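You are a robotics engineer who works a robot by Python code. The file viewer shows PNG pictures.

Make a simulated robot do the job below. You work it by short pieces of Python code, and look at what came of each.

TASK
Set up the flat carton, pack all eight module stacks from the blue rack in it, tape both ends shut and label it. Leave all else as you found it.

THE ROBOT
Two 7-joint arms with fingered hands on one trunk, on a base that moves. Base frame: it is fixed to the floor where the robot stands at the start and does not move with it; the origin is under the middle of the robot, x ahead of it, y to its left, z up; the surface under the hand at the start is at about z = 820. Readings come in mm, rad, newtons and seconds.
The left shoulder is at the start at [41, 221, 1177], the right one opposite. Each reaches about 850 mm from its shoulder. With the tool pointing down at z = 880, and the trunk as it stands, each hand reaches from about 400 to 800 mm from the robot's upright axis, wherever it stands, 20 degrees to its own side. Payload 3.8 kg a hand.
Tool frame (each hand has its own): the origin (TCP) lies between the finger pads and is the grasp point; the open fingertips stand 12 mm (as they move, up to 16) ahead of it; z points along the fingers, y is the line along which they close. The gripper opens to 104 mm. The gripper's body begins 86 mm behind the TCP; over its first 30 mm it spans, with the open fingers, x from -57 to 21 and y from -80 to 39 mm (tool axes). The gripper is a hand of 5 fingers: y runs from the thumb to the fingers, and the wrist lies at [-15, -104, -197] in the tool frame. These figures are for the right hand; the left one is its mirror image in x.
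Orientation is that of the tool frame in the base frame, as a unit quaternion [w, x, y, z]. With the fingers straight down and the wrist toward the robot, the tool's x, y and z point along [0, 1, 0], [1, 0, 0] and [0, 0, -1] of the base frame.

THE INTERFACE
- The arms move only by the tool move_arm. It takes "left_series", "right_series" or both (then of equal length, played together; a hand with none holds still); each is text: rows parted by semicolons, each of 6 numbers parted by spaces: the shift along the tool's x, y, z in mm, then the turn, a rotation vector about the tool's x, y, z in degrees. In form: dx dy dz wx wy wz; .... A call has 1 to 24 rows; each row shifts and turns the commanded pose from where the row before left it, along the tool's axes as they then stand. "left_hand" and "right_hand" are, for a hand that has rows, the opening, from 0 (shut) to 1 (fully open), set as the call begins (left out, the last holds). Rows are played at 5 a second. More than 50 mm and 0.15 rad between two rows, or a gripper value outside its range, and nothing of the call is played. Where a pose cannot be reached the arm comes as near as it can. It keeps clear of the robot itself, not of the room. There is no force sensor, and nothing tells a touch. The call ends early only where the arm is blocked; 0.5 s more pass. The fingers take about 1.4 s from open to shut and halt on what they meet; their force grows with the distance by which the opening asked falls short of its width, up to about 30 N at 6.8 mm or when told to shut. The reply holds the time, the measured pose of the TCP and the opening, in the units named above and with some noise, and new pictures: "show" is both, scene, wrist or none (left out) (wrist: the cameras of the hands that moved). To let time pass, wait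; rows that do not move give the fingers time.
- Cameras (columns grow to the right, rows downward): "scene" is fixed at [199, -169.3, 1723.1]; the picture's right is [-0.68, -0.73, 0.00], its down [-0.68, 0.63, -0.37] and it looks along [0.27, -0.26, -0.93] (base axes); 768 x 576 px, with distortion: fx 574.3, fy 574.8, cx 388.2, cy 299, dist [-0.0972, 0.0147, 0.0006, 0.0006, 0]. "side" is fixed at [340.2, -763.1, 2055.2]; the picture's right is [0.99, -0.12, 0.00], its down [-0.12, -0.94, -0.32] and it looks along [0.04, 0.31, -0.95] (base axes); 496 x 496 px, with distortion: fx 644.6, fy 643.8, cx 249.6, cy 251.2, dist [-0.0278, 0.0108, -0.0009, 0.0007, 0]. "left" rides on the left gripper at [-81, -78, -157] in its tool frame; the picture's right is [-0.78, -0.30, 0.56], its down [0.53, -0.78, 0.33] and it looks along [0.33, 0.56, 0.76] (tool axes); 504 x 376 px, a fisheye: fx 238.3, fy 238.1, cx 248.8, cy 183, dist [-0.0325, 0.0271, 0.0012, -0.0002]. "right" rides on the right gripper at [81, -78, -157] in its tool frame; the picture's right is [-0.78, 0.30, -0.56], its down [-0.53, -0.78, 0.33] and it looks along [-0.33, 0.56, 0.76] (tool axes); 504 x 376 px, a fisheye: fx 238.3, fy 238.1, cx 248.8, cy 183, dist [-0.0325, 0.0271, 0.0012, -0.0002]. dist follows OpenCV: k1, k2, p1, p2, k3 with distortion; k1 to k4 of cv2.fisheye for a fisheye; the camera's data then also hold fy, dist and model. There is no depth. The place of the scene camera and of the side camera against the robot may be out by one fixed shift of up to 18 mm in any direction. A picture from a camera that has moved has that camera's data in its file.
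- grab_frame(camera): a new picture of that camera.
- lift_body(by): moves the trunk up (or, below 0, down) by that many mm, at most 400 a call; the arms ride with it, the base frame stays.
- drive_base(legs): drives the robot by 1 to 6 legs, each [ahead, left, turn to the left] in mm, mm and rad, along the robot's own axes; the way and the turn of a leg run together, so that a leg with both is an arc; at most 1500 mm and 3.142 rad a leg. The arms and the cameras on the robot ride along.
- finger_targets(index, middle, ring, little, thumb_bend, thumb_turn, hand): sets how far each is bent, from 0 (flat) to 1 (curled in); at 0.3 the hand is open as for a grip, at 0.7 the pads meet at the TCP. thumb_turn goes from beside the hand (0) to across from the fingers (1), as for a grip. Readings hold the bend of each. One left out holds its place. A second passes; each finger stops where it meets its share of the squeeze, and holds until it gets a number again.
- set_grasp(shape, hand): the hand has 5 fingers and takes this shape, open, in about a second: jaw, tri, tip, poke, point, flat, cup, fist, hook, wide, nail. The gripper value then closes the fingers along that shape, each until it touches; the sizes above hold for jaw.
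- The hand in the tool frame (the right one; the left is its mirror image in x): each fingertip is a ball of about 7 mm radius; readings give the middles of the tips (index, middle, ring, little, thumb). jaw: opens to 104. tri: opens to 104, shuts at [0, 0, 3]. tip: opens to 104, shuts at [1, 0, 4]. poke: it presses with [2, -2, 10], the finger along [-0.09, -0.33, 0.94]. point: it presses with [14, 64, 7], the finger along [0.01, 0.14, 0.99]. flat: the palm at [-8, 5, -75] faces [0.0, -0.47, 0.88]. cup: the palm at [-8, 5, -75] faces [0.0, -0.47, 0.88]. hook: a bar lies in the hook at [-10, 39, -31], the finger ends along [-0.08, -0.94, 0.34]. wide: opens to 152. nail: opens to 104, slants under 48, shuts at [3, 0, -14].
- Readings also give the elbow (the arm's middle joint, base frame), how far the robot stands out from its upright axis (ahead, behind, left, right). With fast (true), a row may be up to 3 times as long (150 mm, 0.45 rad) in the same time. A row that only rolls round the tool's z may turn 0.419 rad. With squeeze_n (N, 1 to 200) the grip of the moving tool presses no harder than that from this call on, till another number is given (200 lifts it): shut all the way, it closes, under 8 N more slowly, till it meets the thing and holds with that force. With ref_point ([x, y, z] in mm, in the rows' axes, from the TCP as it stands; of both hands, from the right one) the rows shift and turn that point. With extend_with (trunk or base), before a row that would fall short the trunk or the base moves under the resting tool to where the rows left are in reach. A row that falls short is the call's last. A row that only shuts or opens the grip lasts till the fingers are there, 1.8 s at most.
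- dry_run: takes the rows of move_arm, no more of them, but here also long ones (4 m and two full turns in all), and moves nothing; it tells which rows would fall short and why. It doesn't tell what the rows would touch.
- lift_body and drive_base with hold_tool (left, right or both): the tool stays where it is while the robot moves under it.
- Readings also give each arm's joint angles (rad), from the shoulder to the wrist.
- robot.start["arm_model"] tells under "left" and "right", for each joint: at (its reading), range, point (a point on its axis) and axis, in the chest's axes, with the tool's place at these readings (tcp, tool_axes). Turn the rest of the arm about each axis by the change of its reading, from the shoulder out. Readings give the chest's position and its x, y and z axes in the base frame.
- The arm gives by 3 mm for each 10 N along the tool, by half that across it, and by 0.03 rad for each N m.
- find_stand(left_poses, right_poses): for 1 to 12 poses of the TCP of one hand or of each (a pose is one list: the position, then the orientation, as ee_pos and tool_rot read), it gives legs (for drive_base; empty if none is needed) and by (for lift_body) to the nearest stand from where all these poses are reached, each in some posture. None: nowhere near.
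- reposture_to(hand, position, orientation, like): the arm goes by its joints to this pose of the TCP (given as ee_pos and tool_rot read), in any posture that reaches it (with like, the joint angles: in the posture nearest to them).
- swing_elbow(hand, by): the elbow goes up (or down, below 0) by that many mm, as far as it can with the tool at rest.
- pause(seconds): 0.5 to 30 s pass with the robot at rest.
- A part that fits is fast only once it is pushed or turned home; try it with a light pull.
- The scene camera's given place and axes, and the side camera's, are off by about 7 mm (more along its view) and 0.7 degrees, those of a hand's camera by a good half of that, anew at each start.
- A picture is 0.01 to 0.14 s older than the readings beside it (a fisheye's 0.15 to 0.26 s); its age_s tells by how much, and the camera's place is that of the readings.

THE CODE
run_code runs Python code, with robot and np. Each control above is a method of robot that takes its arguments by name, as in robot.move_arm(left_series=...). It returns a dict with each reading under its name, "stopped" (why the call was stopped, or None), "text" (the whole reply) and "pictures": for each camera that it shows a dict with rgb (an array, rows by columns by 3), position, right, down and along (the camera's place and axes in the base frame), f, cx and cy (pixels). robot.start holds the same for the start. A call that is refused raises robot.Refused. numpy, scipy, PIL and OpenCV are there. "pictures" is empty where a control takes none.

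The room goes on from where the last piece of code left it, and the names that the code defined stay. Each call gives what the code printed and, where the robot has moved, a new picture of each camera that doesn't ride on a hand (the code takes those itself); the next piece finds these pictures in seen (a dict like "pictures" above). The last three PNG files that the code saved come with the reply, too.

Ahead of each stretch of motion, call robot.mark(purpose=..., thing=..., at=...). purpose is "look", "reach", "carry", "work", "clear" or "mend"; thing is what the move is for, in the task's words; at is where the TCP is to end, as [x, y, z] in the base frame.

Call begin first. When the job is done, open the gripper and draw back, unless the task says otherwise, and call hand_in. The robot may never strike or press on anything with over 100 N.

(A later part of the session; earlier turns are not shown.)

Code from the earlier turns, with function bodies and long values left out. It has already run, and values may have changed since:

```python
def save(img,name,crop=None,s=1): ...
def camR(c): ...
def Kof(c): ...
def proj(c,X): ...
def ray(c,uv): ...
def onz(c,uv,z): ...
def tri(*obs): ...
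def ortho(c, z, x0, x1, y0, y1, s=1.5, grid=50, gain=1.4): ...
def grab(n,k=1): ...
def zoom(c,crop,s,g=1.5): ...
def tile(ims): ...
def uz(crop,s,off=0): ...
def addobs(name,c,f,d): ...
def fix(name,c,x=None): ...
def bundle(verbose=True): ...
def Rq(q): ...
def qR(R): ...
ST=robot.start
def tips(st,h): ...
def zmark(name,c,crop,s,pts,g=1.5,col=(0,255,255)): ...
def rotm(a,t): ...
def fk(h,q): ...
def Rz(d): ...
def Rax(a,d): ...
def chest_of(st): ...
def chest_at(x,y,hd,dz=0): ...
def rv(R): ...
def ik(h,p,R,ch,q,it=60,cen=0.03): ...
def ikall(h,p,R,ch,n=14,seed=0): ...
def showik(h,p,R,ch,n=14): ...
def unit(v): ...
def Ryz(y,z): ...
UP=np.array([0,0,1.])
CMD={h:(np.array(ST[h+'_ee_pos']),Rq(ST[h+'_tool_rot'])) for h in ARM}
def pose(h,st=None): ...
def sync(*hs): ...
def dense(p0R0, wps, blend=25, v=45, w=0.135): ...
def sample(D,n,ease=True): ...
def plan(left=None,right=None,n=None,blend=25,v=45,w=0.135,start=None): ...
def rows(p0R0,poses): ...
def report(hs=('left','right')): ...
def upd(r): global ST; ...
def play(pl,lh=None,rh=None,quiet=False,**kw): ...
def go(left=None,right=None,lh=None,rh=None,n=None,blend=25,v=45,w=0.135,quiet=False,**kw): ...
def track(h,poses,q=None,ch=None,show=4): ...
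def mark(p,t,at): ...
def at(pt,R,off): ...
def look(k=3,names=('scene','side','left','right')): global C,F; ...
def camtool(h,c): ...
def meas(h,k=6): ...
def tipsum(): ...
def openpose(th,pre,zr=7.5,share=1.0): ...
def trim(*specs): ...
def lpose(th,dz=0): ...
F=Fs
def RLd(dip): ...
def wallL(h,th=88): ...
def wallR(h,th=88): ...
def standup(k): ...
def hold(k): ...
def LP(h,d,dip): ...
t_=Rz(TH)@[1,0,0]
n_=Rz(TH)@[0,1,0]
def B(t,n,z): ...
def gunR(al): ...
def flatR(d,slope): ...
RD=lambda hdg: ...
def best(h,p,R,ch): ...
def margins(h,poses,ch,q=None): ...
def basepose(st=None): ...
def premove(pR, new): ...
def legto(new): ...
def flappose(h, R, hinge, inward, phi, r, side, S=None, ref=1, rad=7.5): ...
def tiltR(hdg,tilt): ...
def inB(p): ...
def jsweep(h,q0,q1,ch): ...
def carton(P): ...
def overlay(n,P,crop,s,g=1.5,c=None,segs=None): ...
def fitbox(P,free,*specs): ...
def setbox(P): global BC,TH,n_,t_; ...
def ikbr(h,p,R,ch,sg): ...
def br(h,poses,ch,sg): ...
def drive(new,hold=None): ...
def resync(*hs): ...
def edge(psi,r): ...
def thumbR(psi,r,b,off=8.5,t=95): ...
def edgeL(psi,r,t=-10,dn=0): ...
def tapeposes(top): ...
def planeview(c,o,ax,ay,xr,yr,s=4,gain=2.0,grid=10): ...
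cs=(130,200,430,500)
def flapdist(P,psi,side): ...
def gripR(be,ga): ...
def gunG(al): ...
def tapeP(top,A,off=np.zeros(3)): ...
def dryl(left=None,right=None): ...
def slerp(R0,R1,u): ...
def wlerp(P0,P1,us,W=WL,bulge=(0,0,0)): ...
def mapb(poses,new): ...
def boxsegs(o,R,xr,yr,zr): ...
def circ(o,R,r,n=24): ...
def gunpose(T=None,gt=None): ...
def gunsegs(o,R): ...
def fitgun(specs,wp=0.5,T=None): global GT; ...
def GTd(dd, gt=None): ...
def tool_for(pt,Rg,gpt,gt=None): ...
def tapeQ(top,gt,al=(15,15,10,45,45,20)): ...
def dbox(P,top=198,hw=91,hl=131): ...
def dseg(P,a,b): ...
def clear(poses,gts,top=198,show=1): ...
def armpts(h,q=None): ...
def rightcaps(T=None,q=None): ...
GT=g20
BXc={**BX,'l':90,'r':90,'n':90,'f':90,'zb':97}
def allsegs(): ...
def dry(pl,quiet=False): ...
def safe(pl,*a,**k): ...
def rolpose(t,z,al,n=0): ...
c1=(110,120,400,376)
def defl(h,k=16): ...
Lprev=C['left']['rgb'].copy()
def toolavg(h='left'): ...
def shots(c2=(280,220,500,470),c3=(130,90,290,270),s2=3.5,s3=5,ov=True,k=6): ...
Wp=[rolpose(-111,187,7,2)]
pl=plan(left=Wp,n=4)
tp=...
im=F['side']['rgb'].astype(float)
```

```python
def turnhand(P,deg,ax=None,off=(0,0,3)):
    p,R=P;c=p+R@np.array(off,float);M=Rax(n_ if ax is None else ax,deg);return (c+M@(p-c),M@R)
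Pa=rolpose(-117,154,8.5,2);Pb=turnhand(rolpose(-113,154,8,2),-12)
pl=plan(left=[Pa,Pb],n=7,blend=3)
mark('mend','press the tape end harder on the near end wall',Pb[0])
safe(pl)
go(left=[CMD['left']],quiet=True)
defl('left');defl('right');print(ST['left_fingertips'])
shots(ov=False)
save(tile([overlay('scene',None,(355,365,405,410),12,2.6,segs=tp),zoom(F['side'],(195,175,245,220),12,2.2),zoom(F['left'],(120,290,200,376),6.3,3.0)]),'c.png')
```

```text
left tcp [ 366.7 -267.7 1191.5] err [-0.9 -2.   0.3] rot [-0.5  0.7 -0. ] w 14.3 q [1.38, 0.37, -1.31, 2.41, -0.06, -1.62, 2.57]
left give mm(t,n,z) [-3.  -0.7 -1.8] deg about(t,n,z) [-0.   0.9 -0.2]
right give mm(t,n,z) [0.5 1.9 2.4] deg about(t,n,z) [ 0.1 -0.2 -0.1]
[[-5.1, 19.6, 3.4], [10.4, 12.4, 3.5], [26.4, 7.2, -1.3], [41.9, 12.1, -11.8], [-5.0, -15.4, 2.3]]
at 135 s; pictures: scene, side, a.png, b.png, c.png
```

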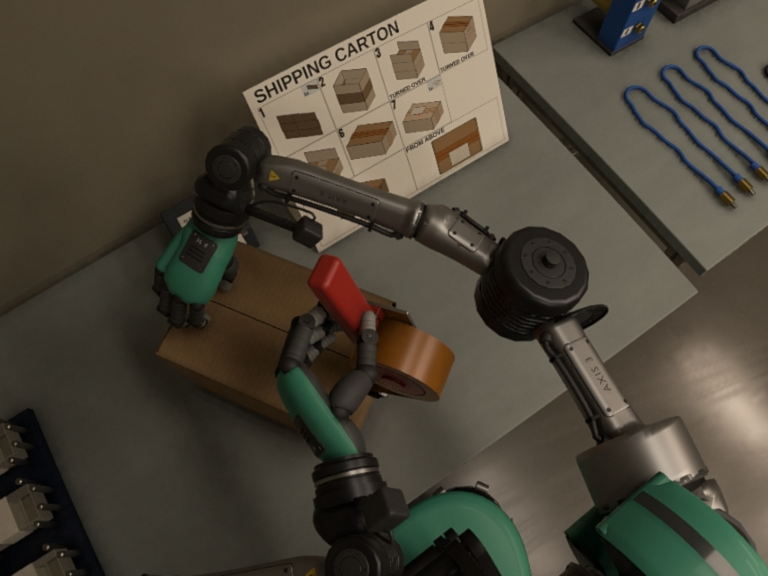

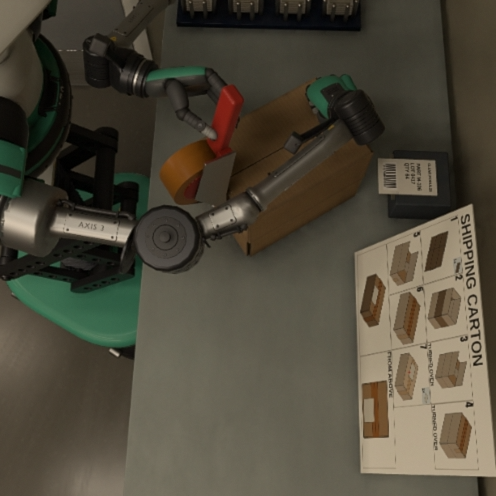

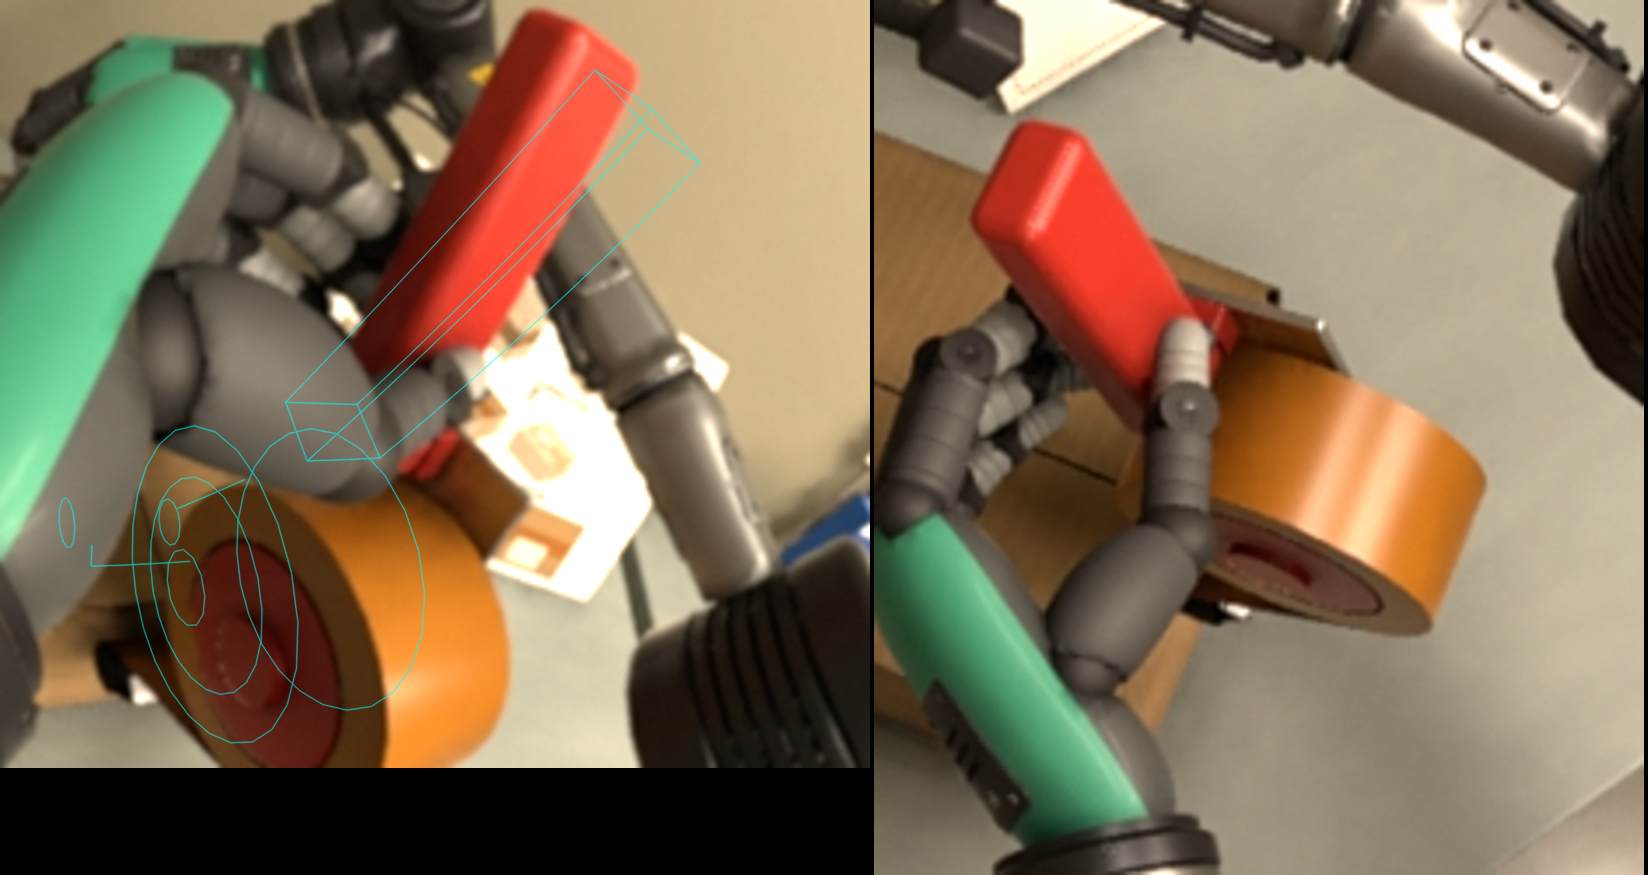

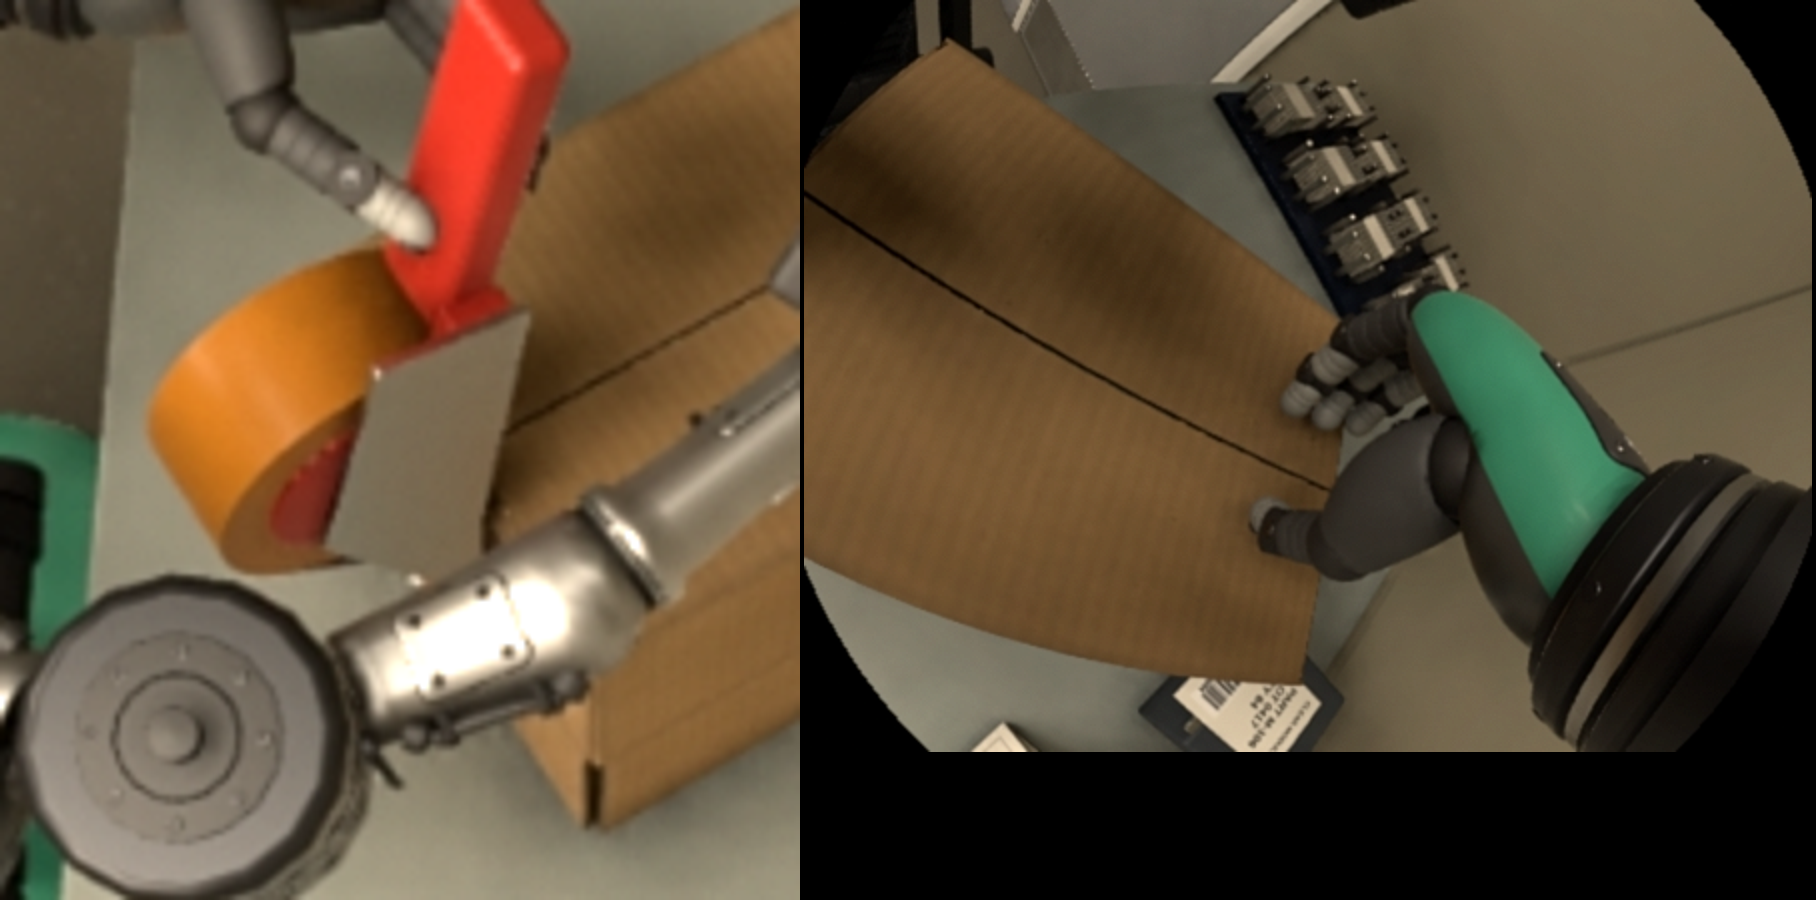

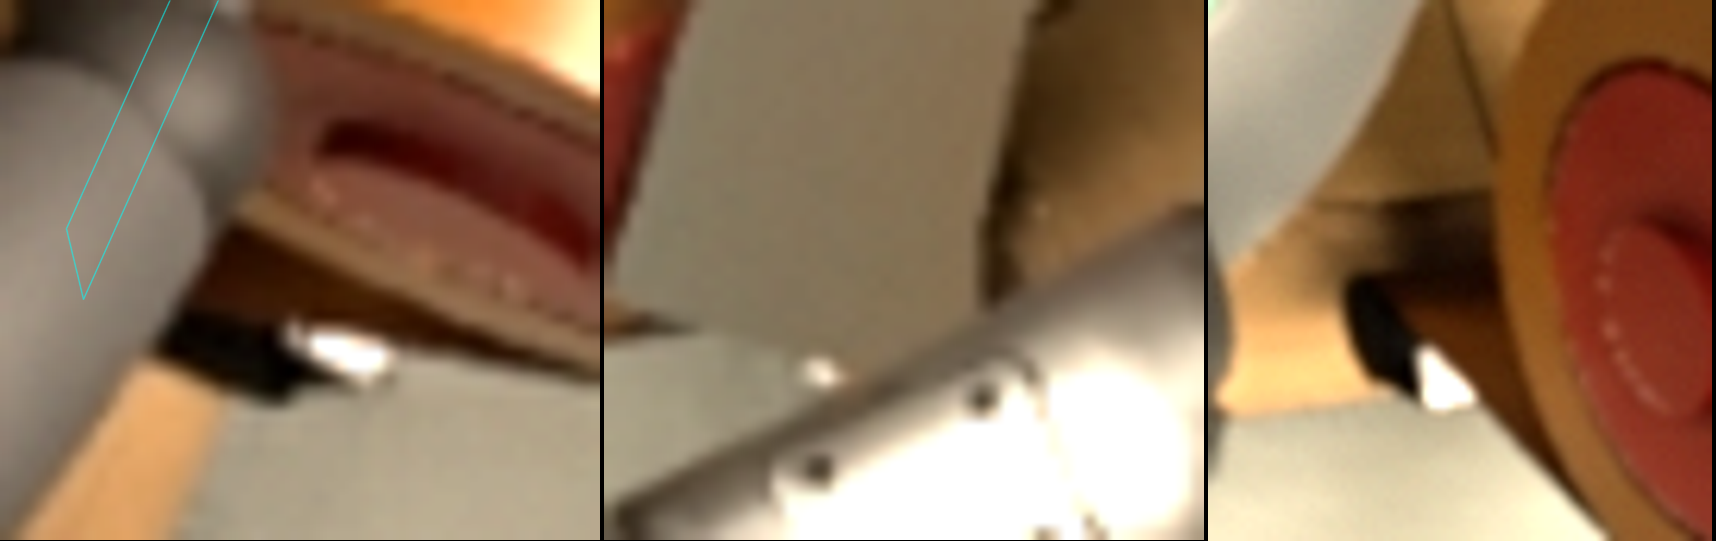

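```python
Pc=(Pb[0]+UP*31,Pb[1])
pl=plan(left=[Pc],n=4)
mark('work','roll the tape up the near end wall',Pc[0])
safe(pl)
go(left=[CMD['left']],quiet=True)
defl('left');defl('right');print(ST['left_fingertips'])
look(10)
save(tile([overlay('scene',None,(355,365,405,410),12,2.6,segs=tp),zoom(F['side'],(195,175,245,220),12,2.2),overlay('left',None,(120,290,200,376),6.3,3.0,segs=tp)]),'c.png')
save(tile([zoom(F['left'],c1,3,2.0),zoom(F['right'],(0,0,504,376),2,1.8)]),'a.png')
```

```text
left tcp [ 366.  -267.6 1222.3] err [-1.6 -1.9  0.1] rot [-0.6  0.7 -0.1] w 14.3 q [1.42, 0.34, -1.23, 2.4, 0.04, -1.65, 2.53]
left give mm(t,n,z) [-2.5 -1.9 -0.4] deg about(t,n,z) [-0.2  0.9 -0.1]
right give mm(t,n,z) [0.5 1.9 2.5] deg about(t,n,z) [ 0.1 -0.2 -0.1]
[[-5.1, 19.6, 3.4], [10.4, 12.4, 3.5], [27.2, 5.5, -2.0], [41.9, 12.1, -11.8], [-3.8, -15.0, 2.6]]
at 137 s; pictures: scene, side, c.png, a.png
```

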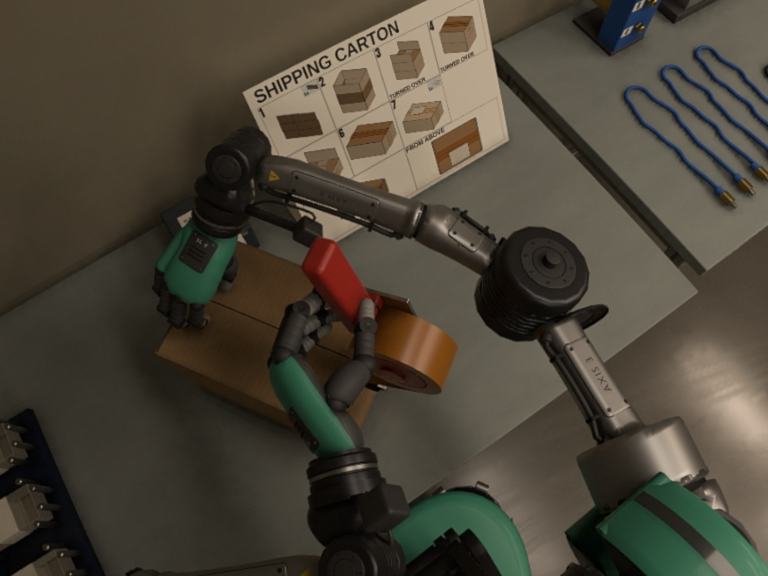

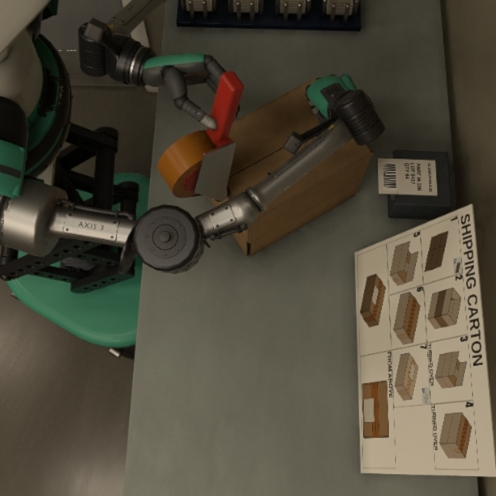

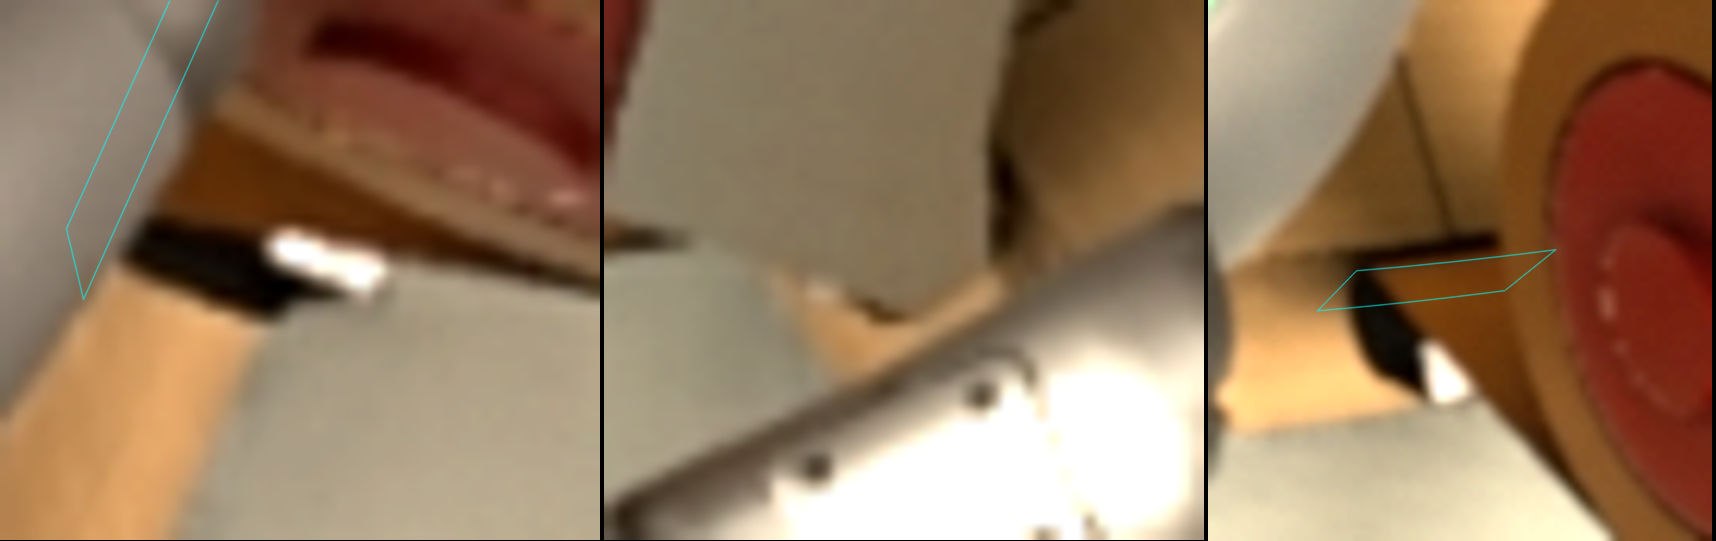

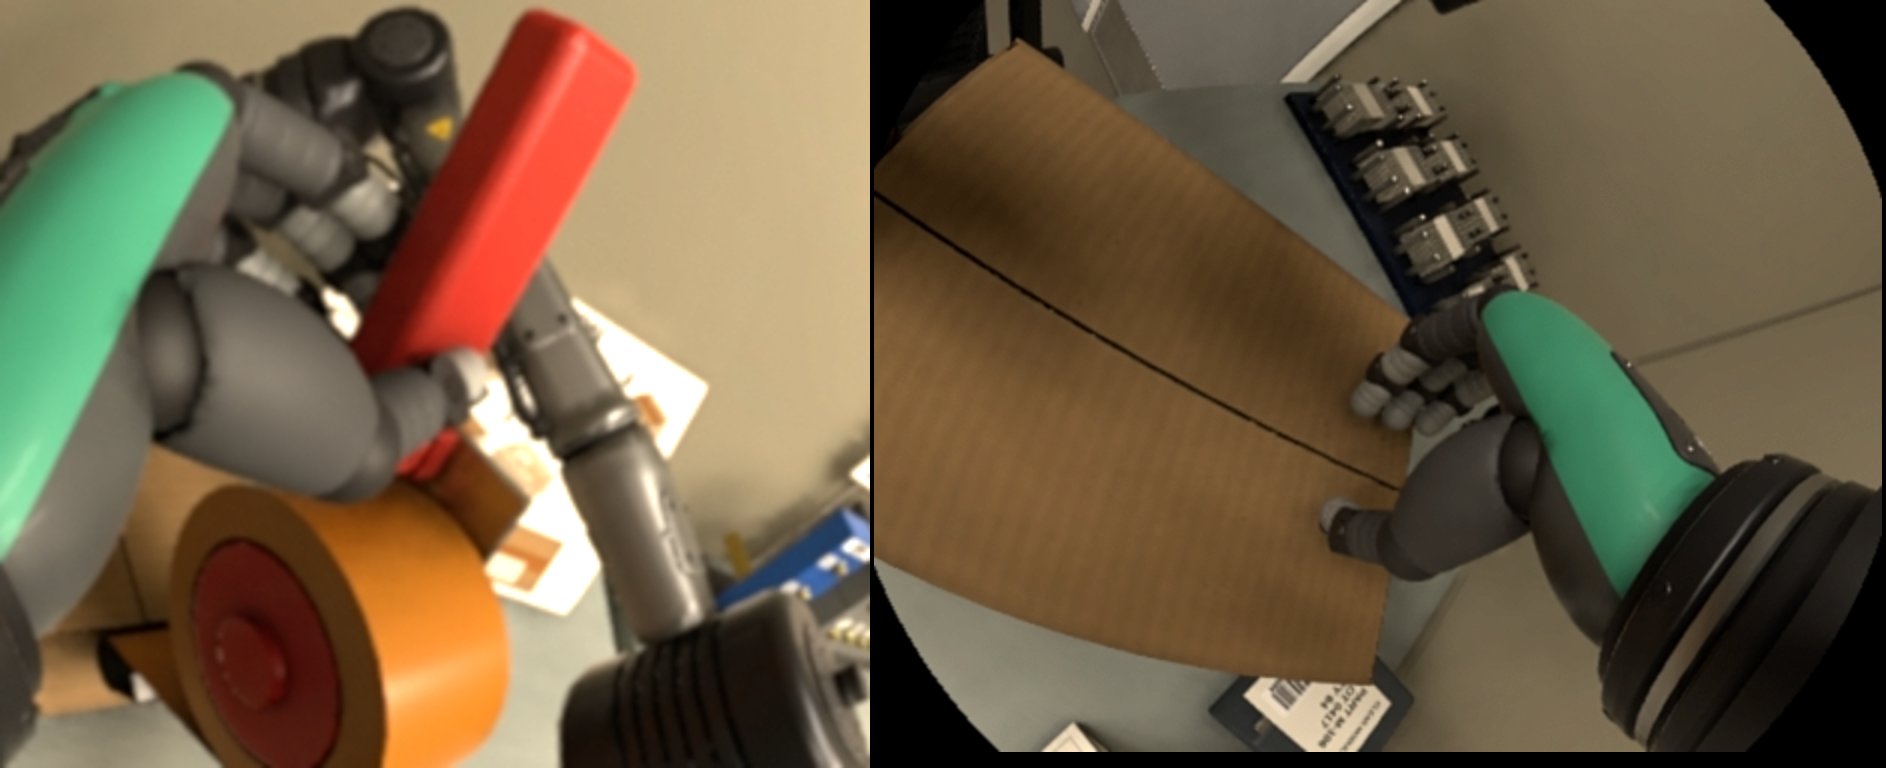

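```python
GTfree=GT
M=Rax(Rq(ST['left_tool_rot']).T@n_,19);GT=(np.array([0,0,3])+M@(GT[0]-[0,0,3]),M@GT[1])
c1=(110,110,400,376);c2=(290,225,470,410);c3=(145,55,265,215)
S=gunsegs(*gunpose(toolavg()))
save(tile([overlay('left',None,c1,3.2,2.0,segs=S),overlay('scene',None,c2,4.6,2.0,segs=S)]),'a.png')
save(tile([overlay('side',None,c3,5.5,2.0,segs=S),zoom(F['side'],c3,5.5,2.0)]),'b.png')
```

```text
at 137 s; pictures: a.png, b.png
```

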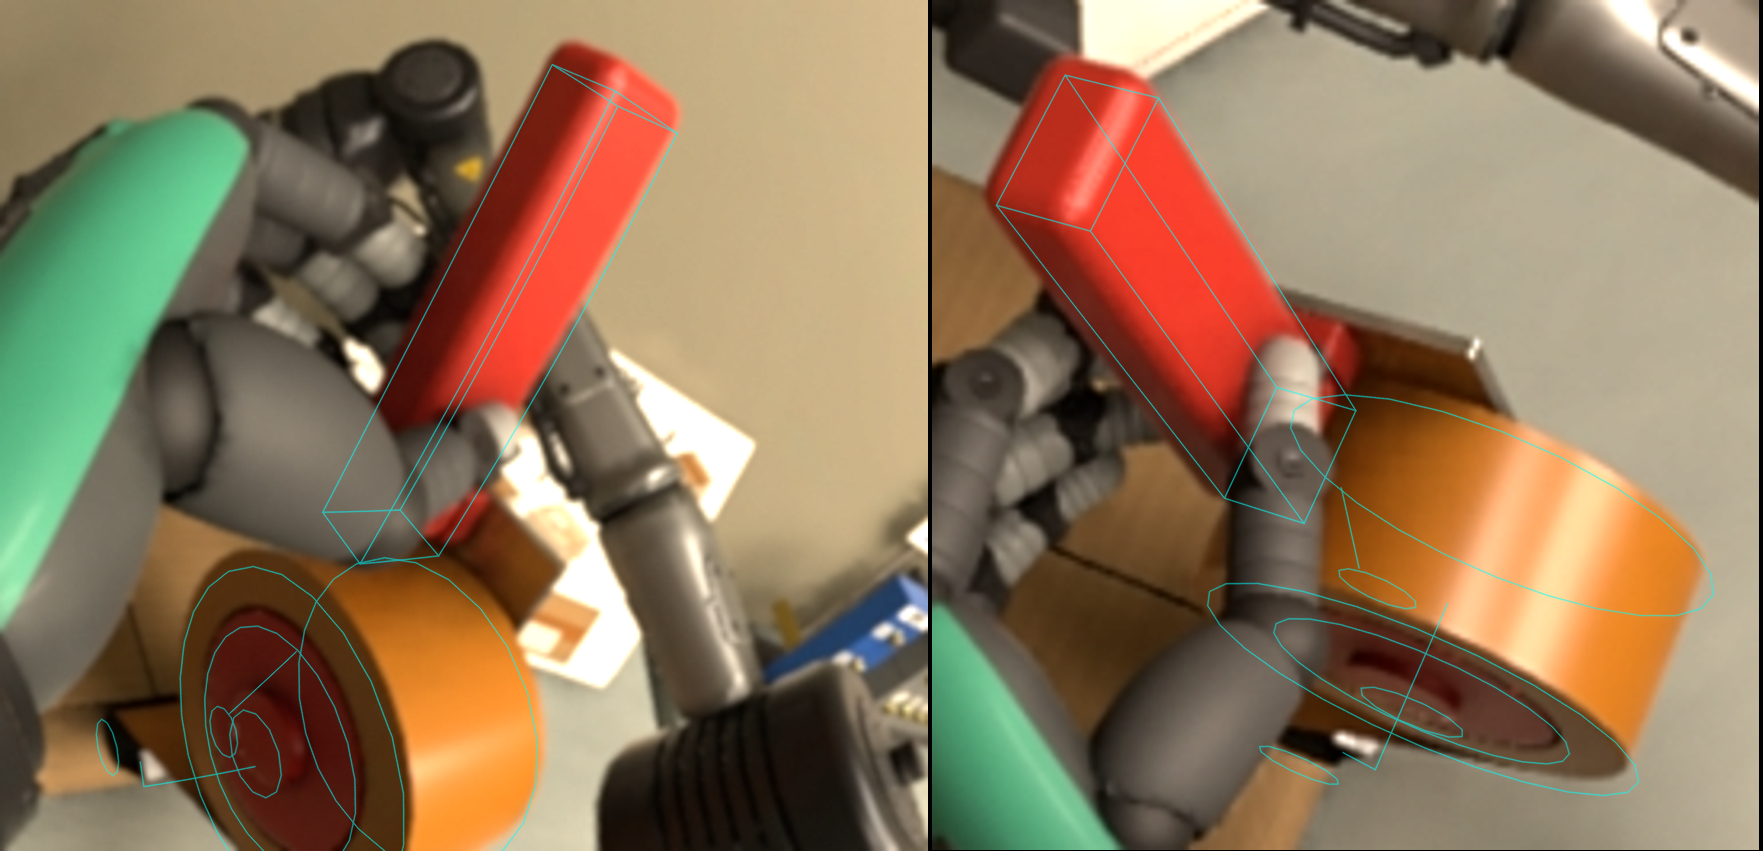

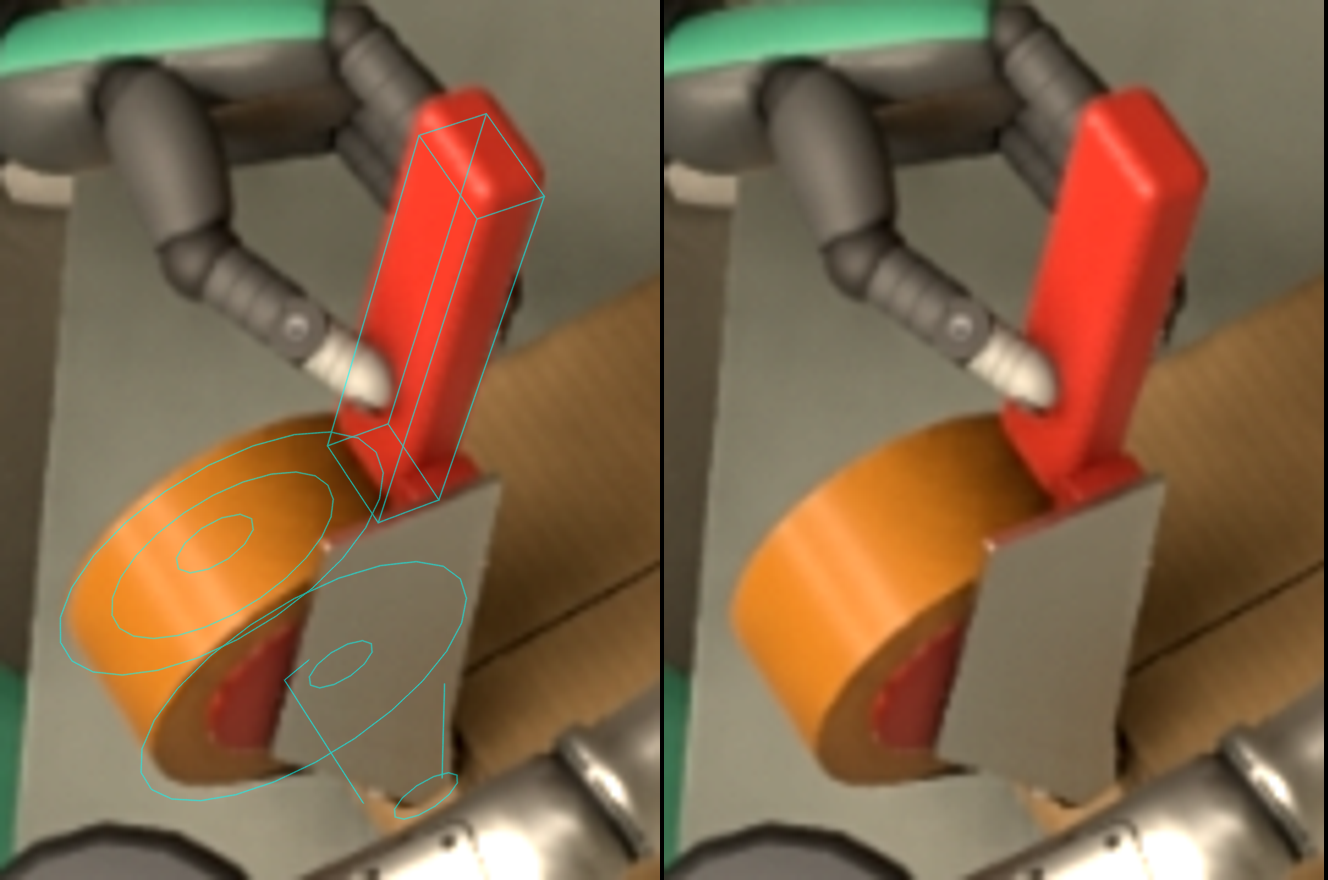

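```python
Pd=(Pb[0]-UP*8,Pb[1]);Pe=turnhand((Pb[0]-UP*9-t_*1,Pb[1]),-13)
pl=plan(left=[Pd,Pe],n=7,blend=3)
mark('mend','press the tape end harder on the near end wall',Pe[0])
safe(pl)
go(left=[CMD['left']],quiet=True)
defl('left');defl('right');print(ST['left_fingertips'],ST['left_width'],ST['left_bend'])
look(8)
c1=(110,90,400,376)
save(tile([zoom(F['left'],c1,3,2.0),zoom(F['scene'],(280,225,470,440),4,2.0)]),'a.png')
save(tile([zoom(F['scene'],(355,365,405,410),12,2.6),zoom(F['side'],(195,175,245,220),12,2.2),overlay('left',None,(120,290,220,376),6.3,3.0,segs=tp)]),'c.png')
```

```text
left tcp [ 365.  -268.5 1182.6] err [-1.5 -2.4  0.4] rot [-0.7  1.6 -0.1] w 13.9 q [1.43, 0.41, -1.45, 2.42, -0.22, -1.58, 2.52]
left give mm(t,n,z) [-2.9 -0.9 -2.1] deg about(t,n,z) [ 0.2  1.7 -0.1]
right give mm(t,n,z) [0.4 0.6 3.3] deg about(t,n,z) [ 0.1 -0.1 -0. ]
[[-6.5, 20.9, 4.0], [10.8, 9.1, 3.0], [27.8, 6.3, -0.7], [41.9, 12.1, -11.8], [-8.5, -13.8, 1.6]] 13.6 [0.6, 0.7, 0.7, 0.68, 0.63, 0.97]
at 139 s; pictures: scene, side, a.png, c.png
```

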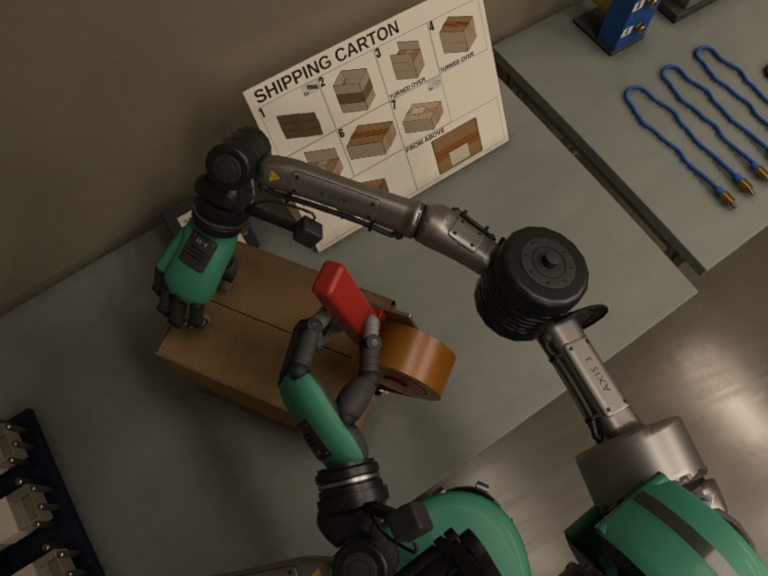

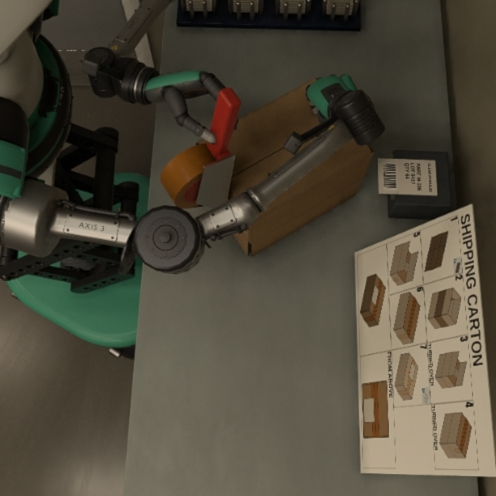

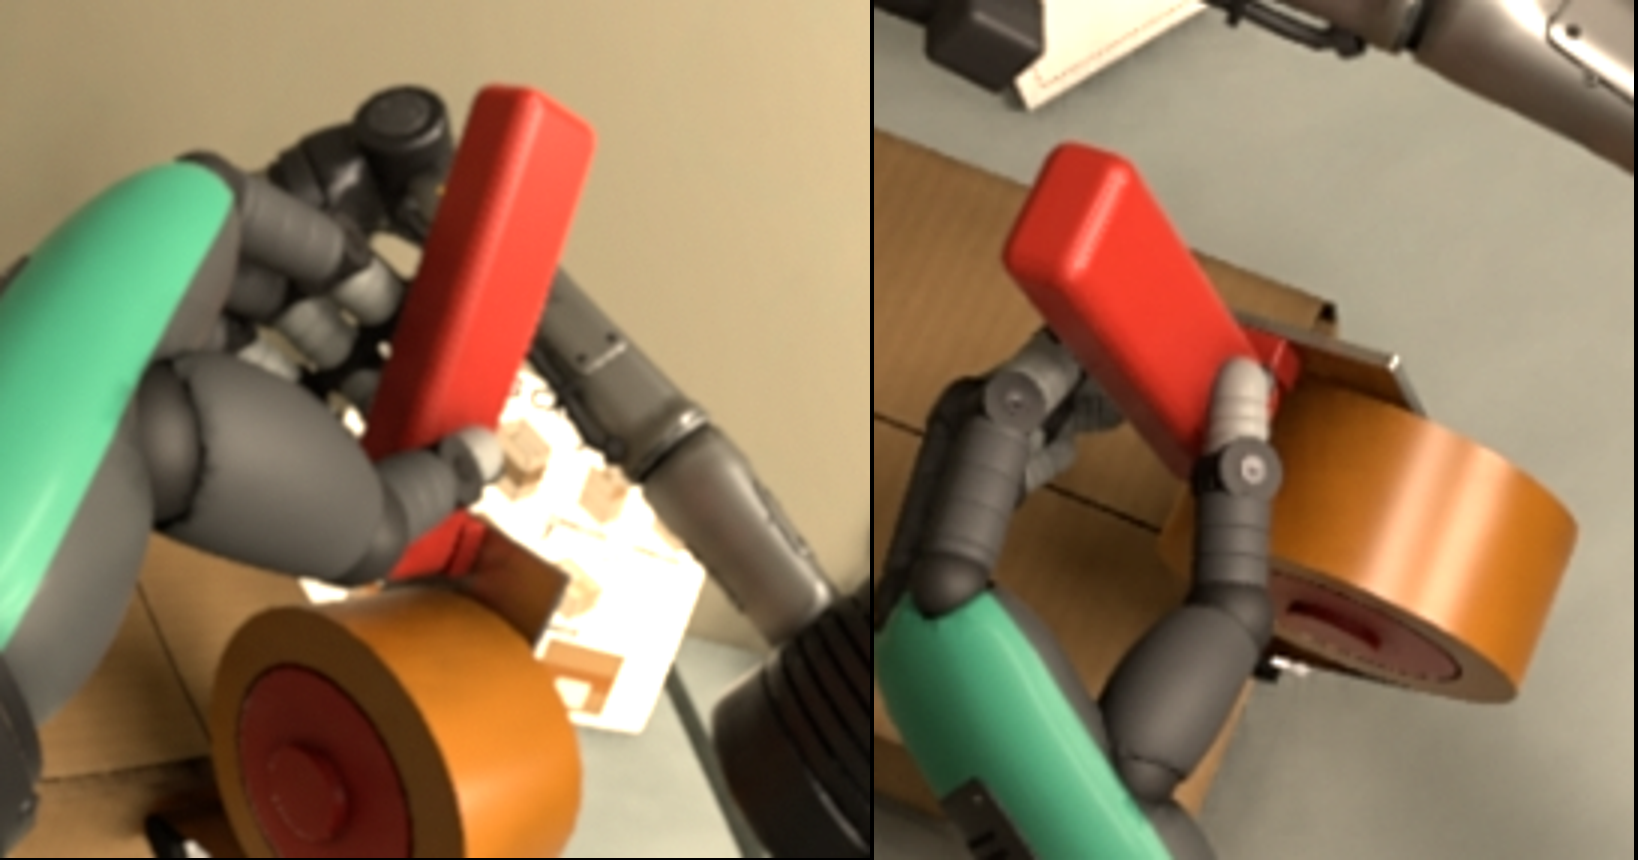

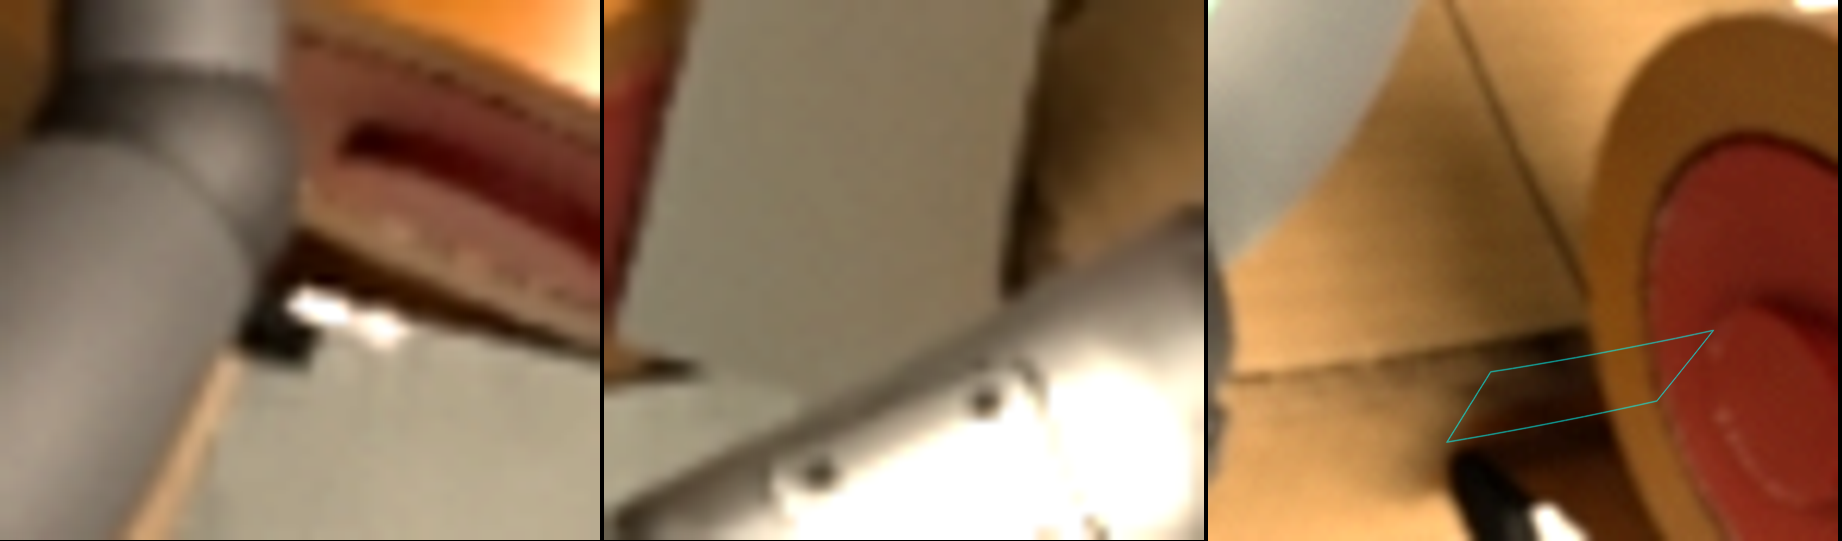

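```python
Pf=(Pe[0]+UP*32,Pe[1])
pl=plan(left=[Pf],n=5)
mark('work','roll the tape up the near end wall',Pf[0])
safe(pl)
go(left=[CMD['left']],quiet=True)
defl('left');defl('right');print(ST['left_fingertips'],ST['left_width'])
look(8)
save(tile([zoom(F['left'],c1,3,2.0),zoom(F['scene'],(280,225,470,440),4,2.0)]),'a.png')
save(tile([zoom(F['scene'],(355,365,405,410),12,2.6),zoom(F['side'],(195,175,245,220),12,2.2),zoom(F['left'],(120,290,220,376),6.3,3.0)]),'c.png')
```

```text
left tcp [ 364.1 -267.3 1213.5] err [-2.4 -1.2 -0.7] rot [-0.5  1.6 -0.2] w 13.8 q [1.47, 0.39, -1.37, 2.42, -0.13, -1.59, 2.48]
left give mm(t,n,z) [-1.6  0.6 -2.1] deg about(t,n,z) [ 0.2  1.7 -0.1]
right give mm(t,n,z) [0.4 0.6 3.8] deg about(t,n,z) [ 0.1 -0.1 -0.1]
[[-6.4, 19.7, 3.4], [10.8, 9.1, 3.0], [27.1, 6.7, -1.0], [41.9, 12.1, -11.8], [-8.5, -13.8, 1.6]] 13.8
at 140 s; pictures: scene, side, a.png, c.png
```

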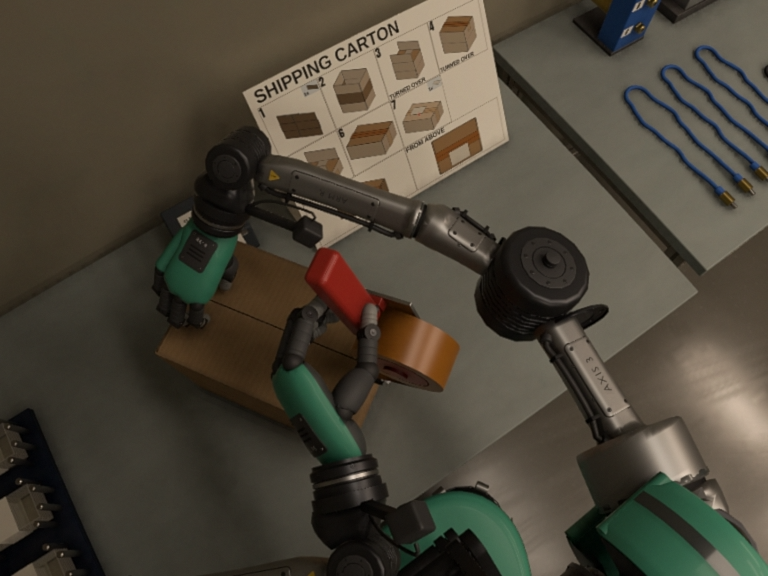

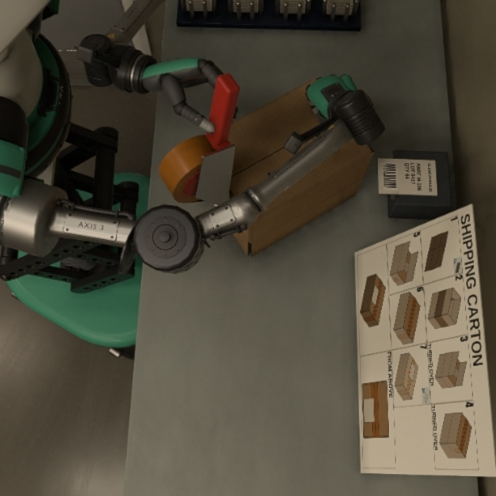

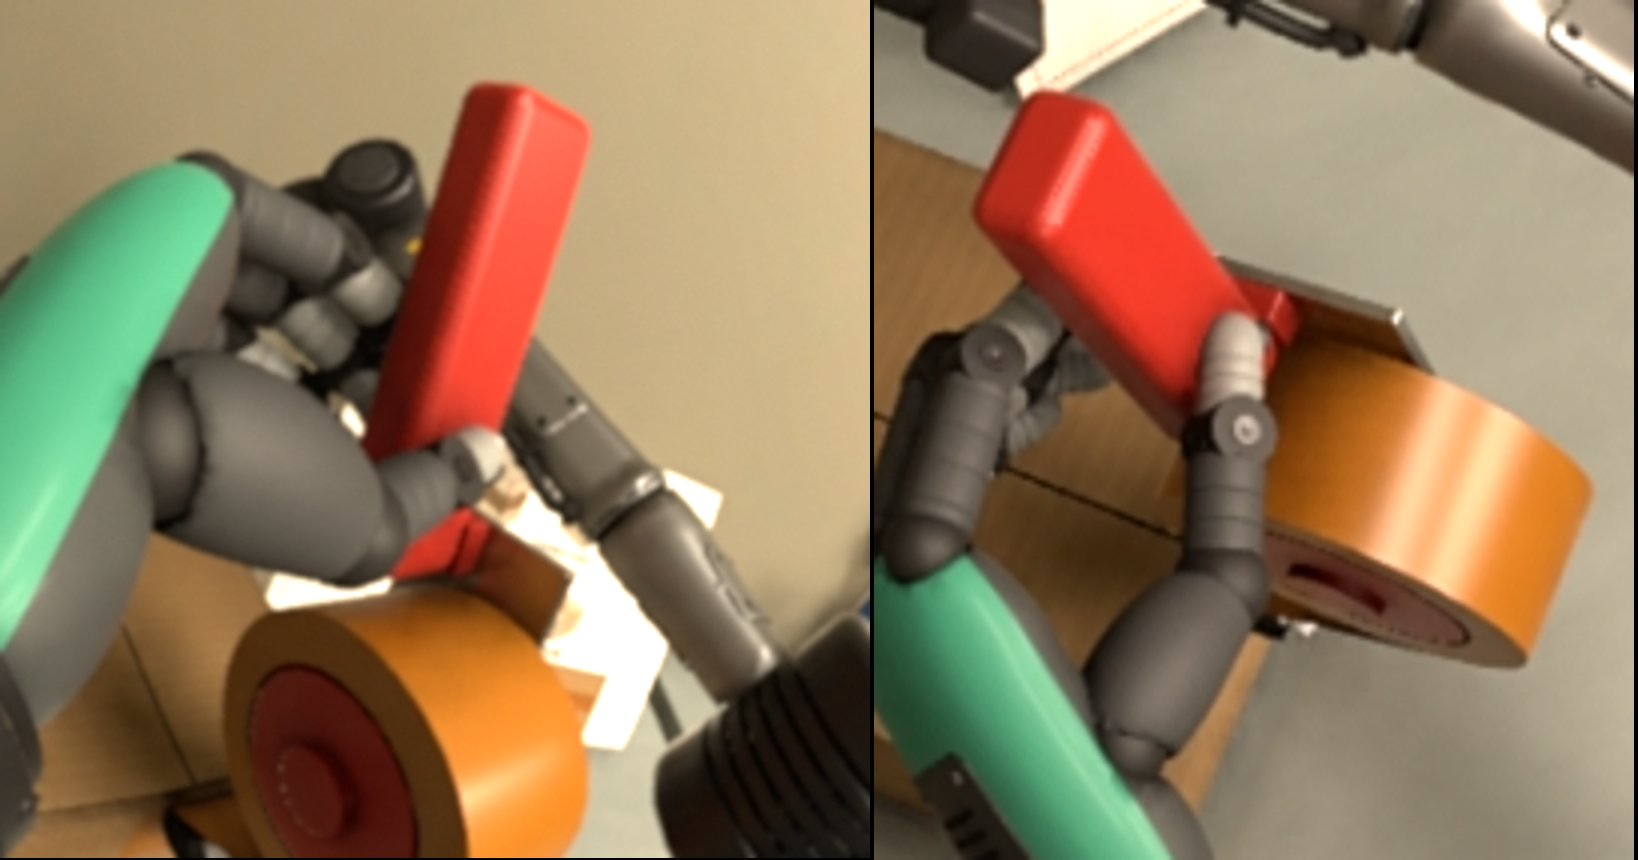

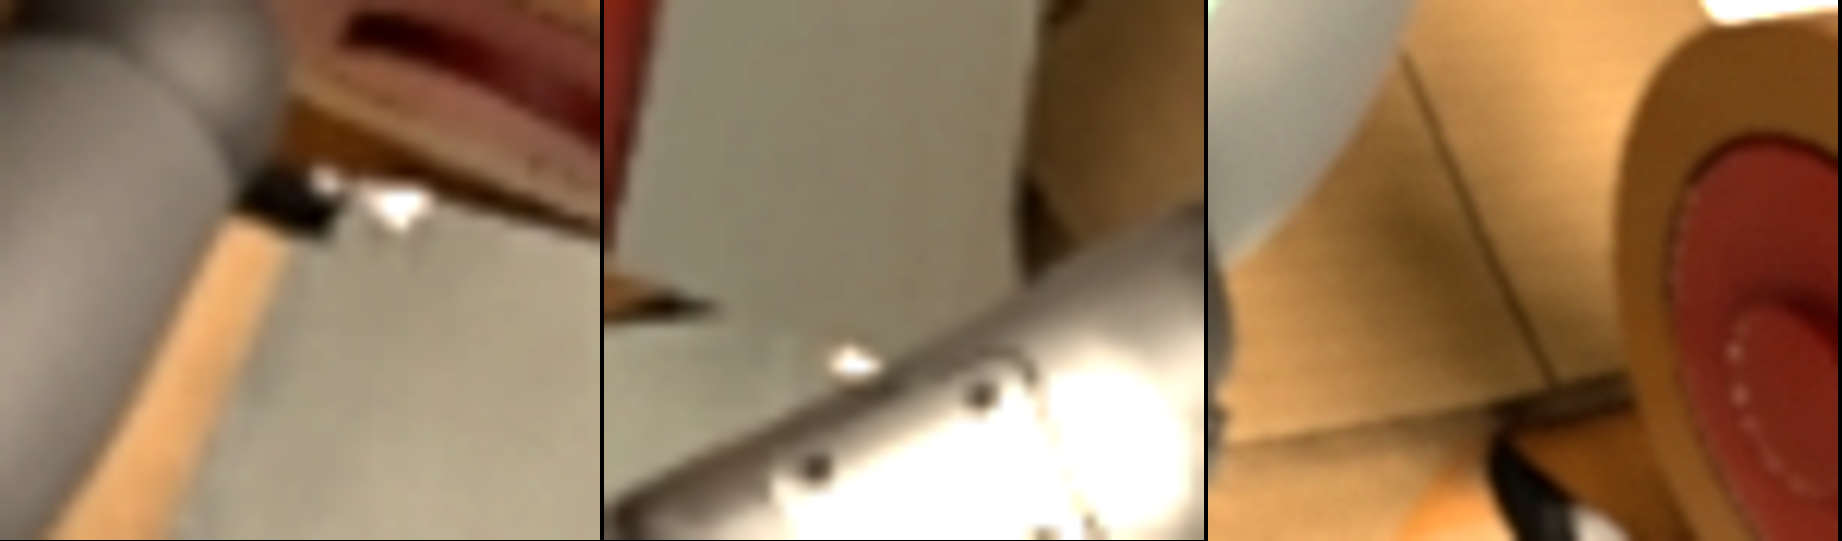

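```python
M=Rax(Rq(ST['left_tool_rot']).T@n_,12.5);GT=(np.array([0,0,3])+M@(GT[0]-[0,0,3]),M@GT[1])
c1=(110,90,400,376);c2=(290,225,470,410);c3=(145,55,265,215)
S=gunsegs(*gunpose(toolavg()))
save(tile([overlay('left',None,c1,3,2.0,segs=S),overlay('scene',None,c2,4.6,2.0,segs=S)]),'a.png')
save(tile([overlay('side',None,c3,5.5,2.0,segs=S),overlay('side',BXc,(170,60,400,270),4,1.8)]),'b.png')
save(tile([overlay('scene',BXc,cs,2.6),overlay('right',BXc,(0,0,504,376),2,1.8)]),'c.png')
```

```text
at 140 s; pictures: a.png, b.png, c.png
```

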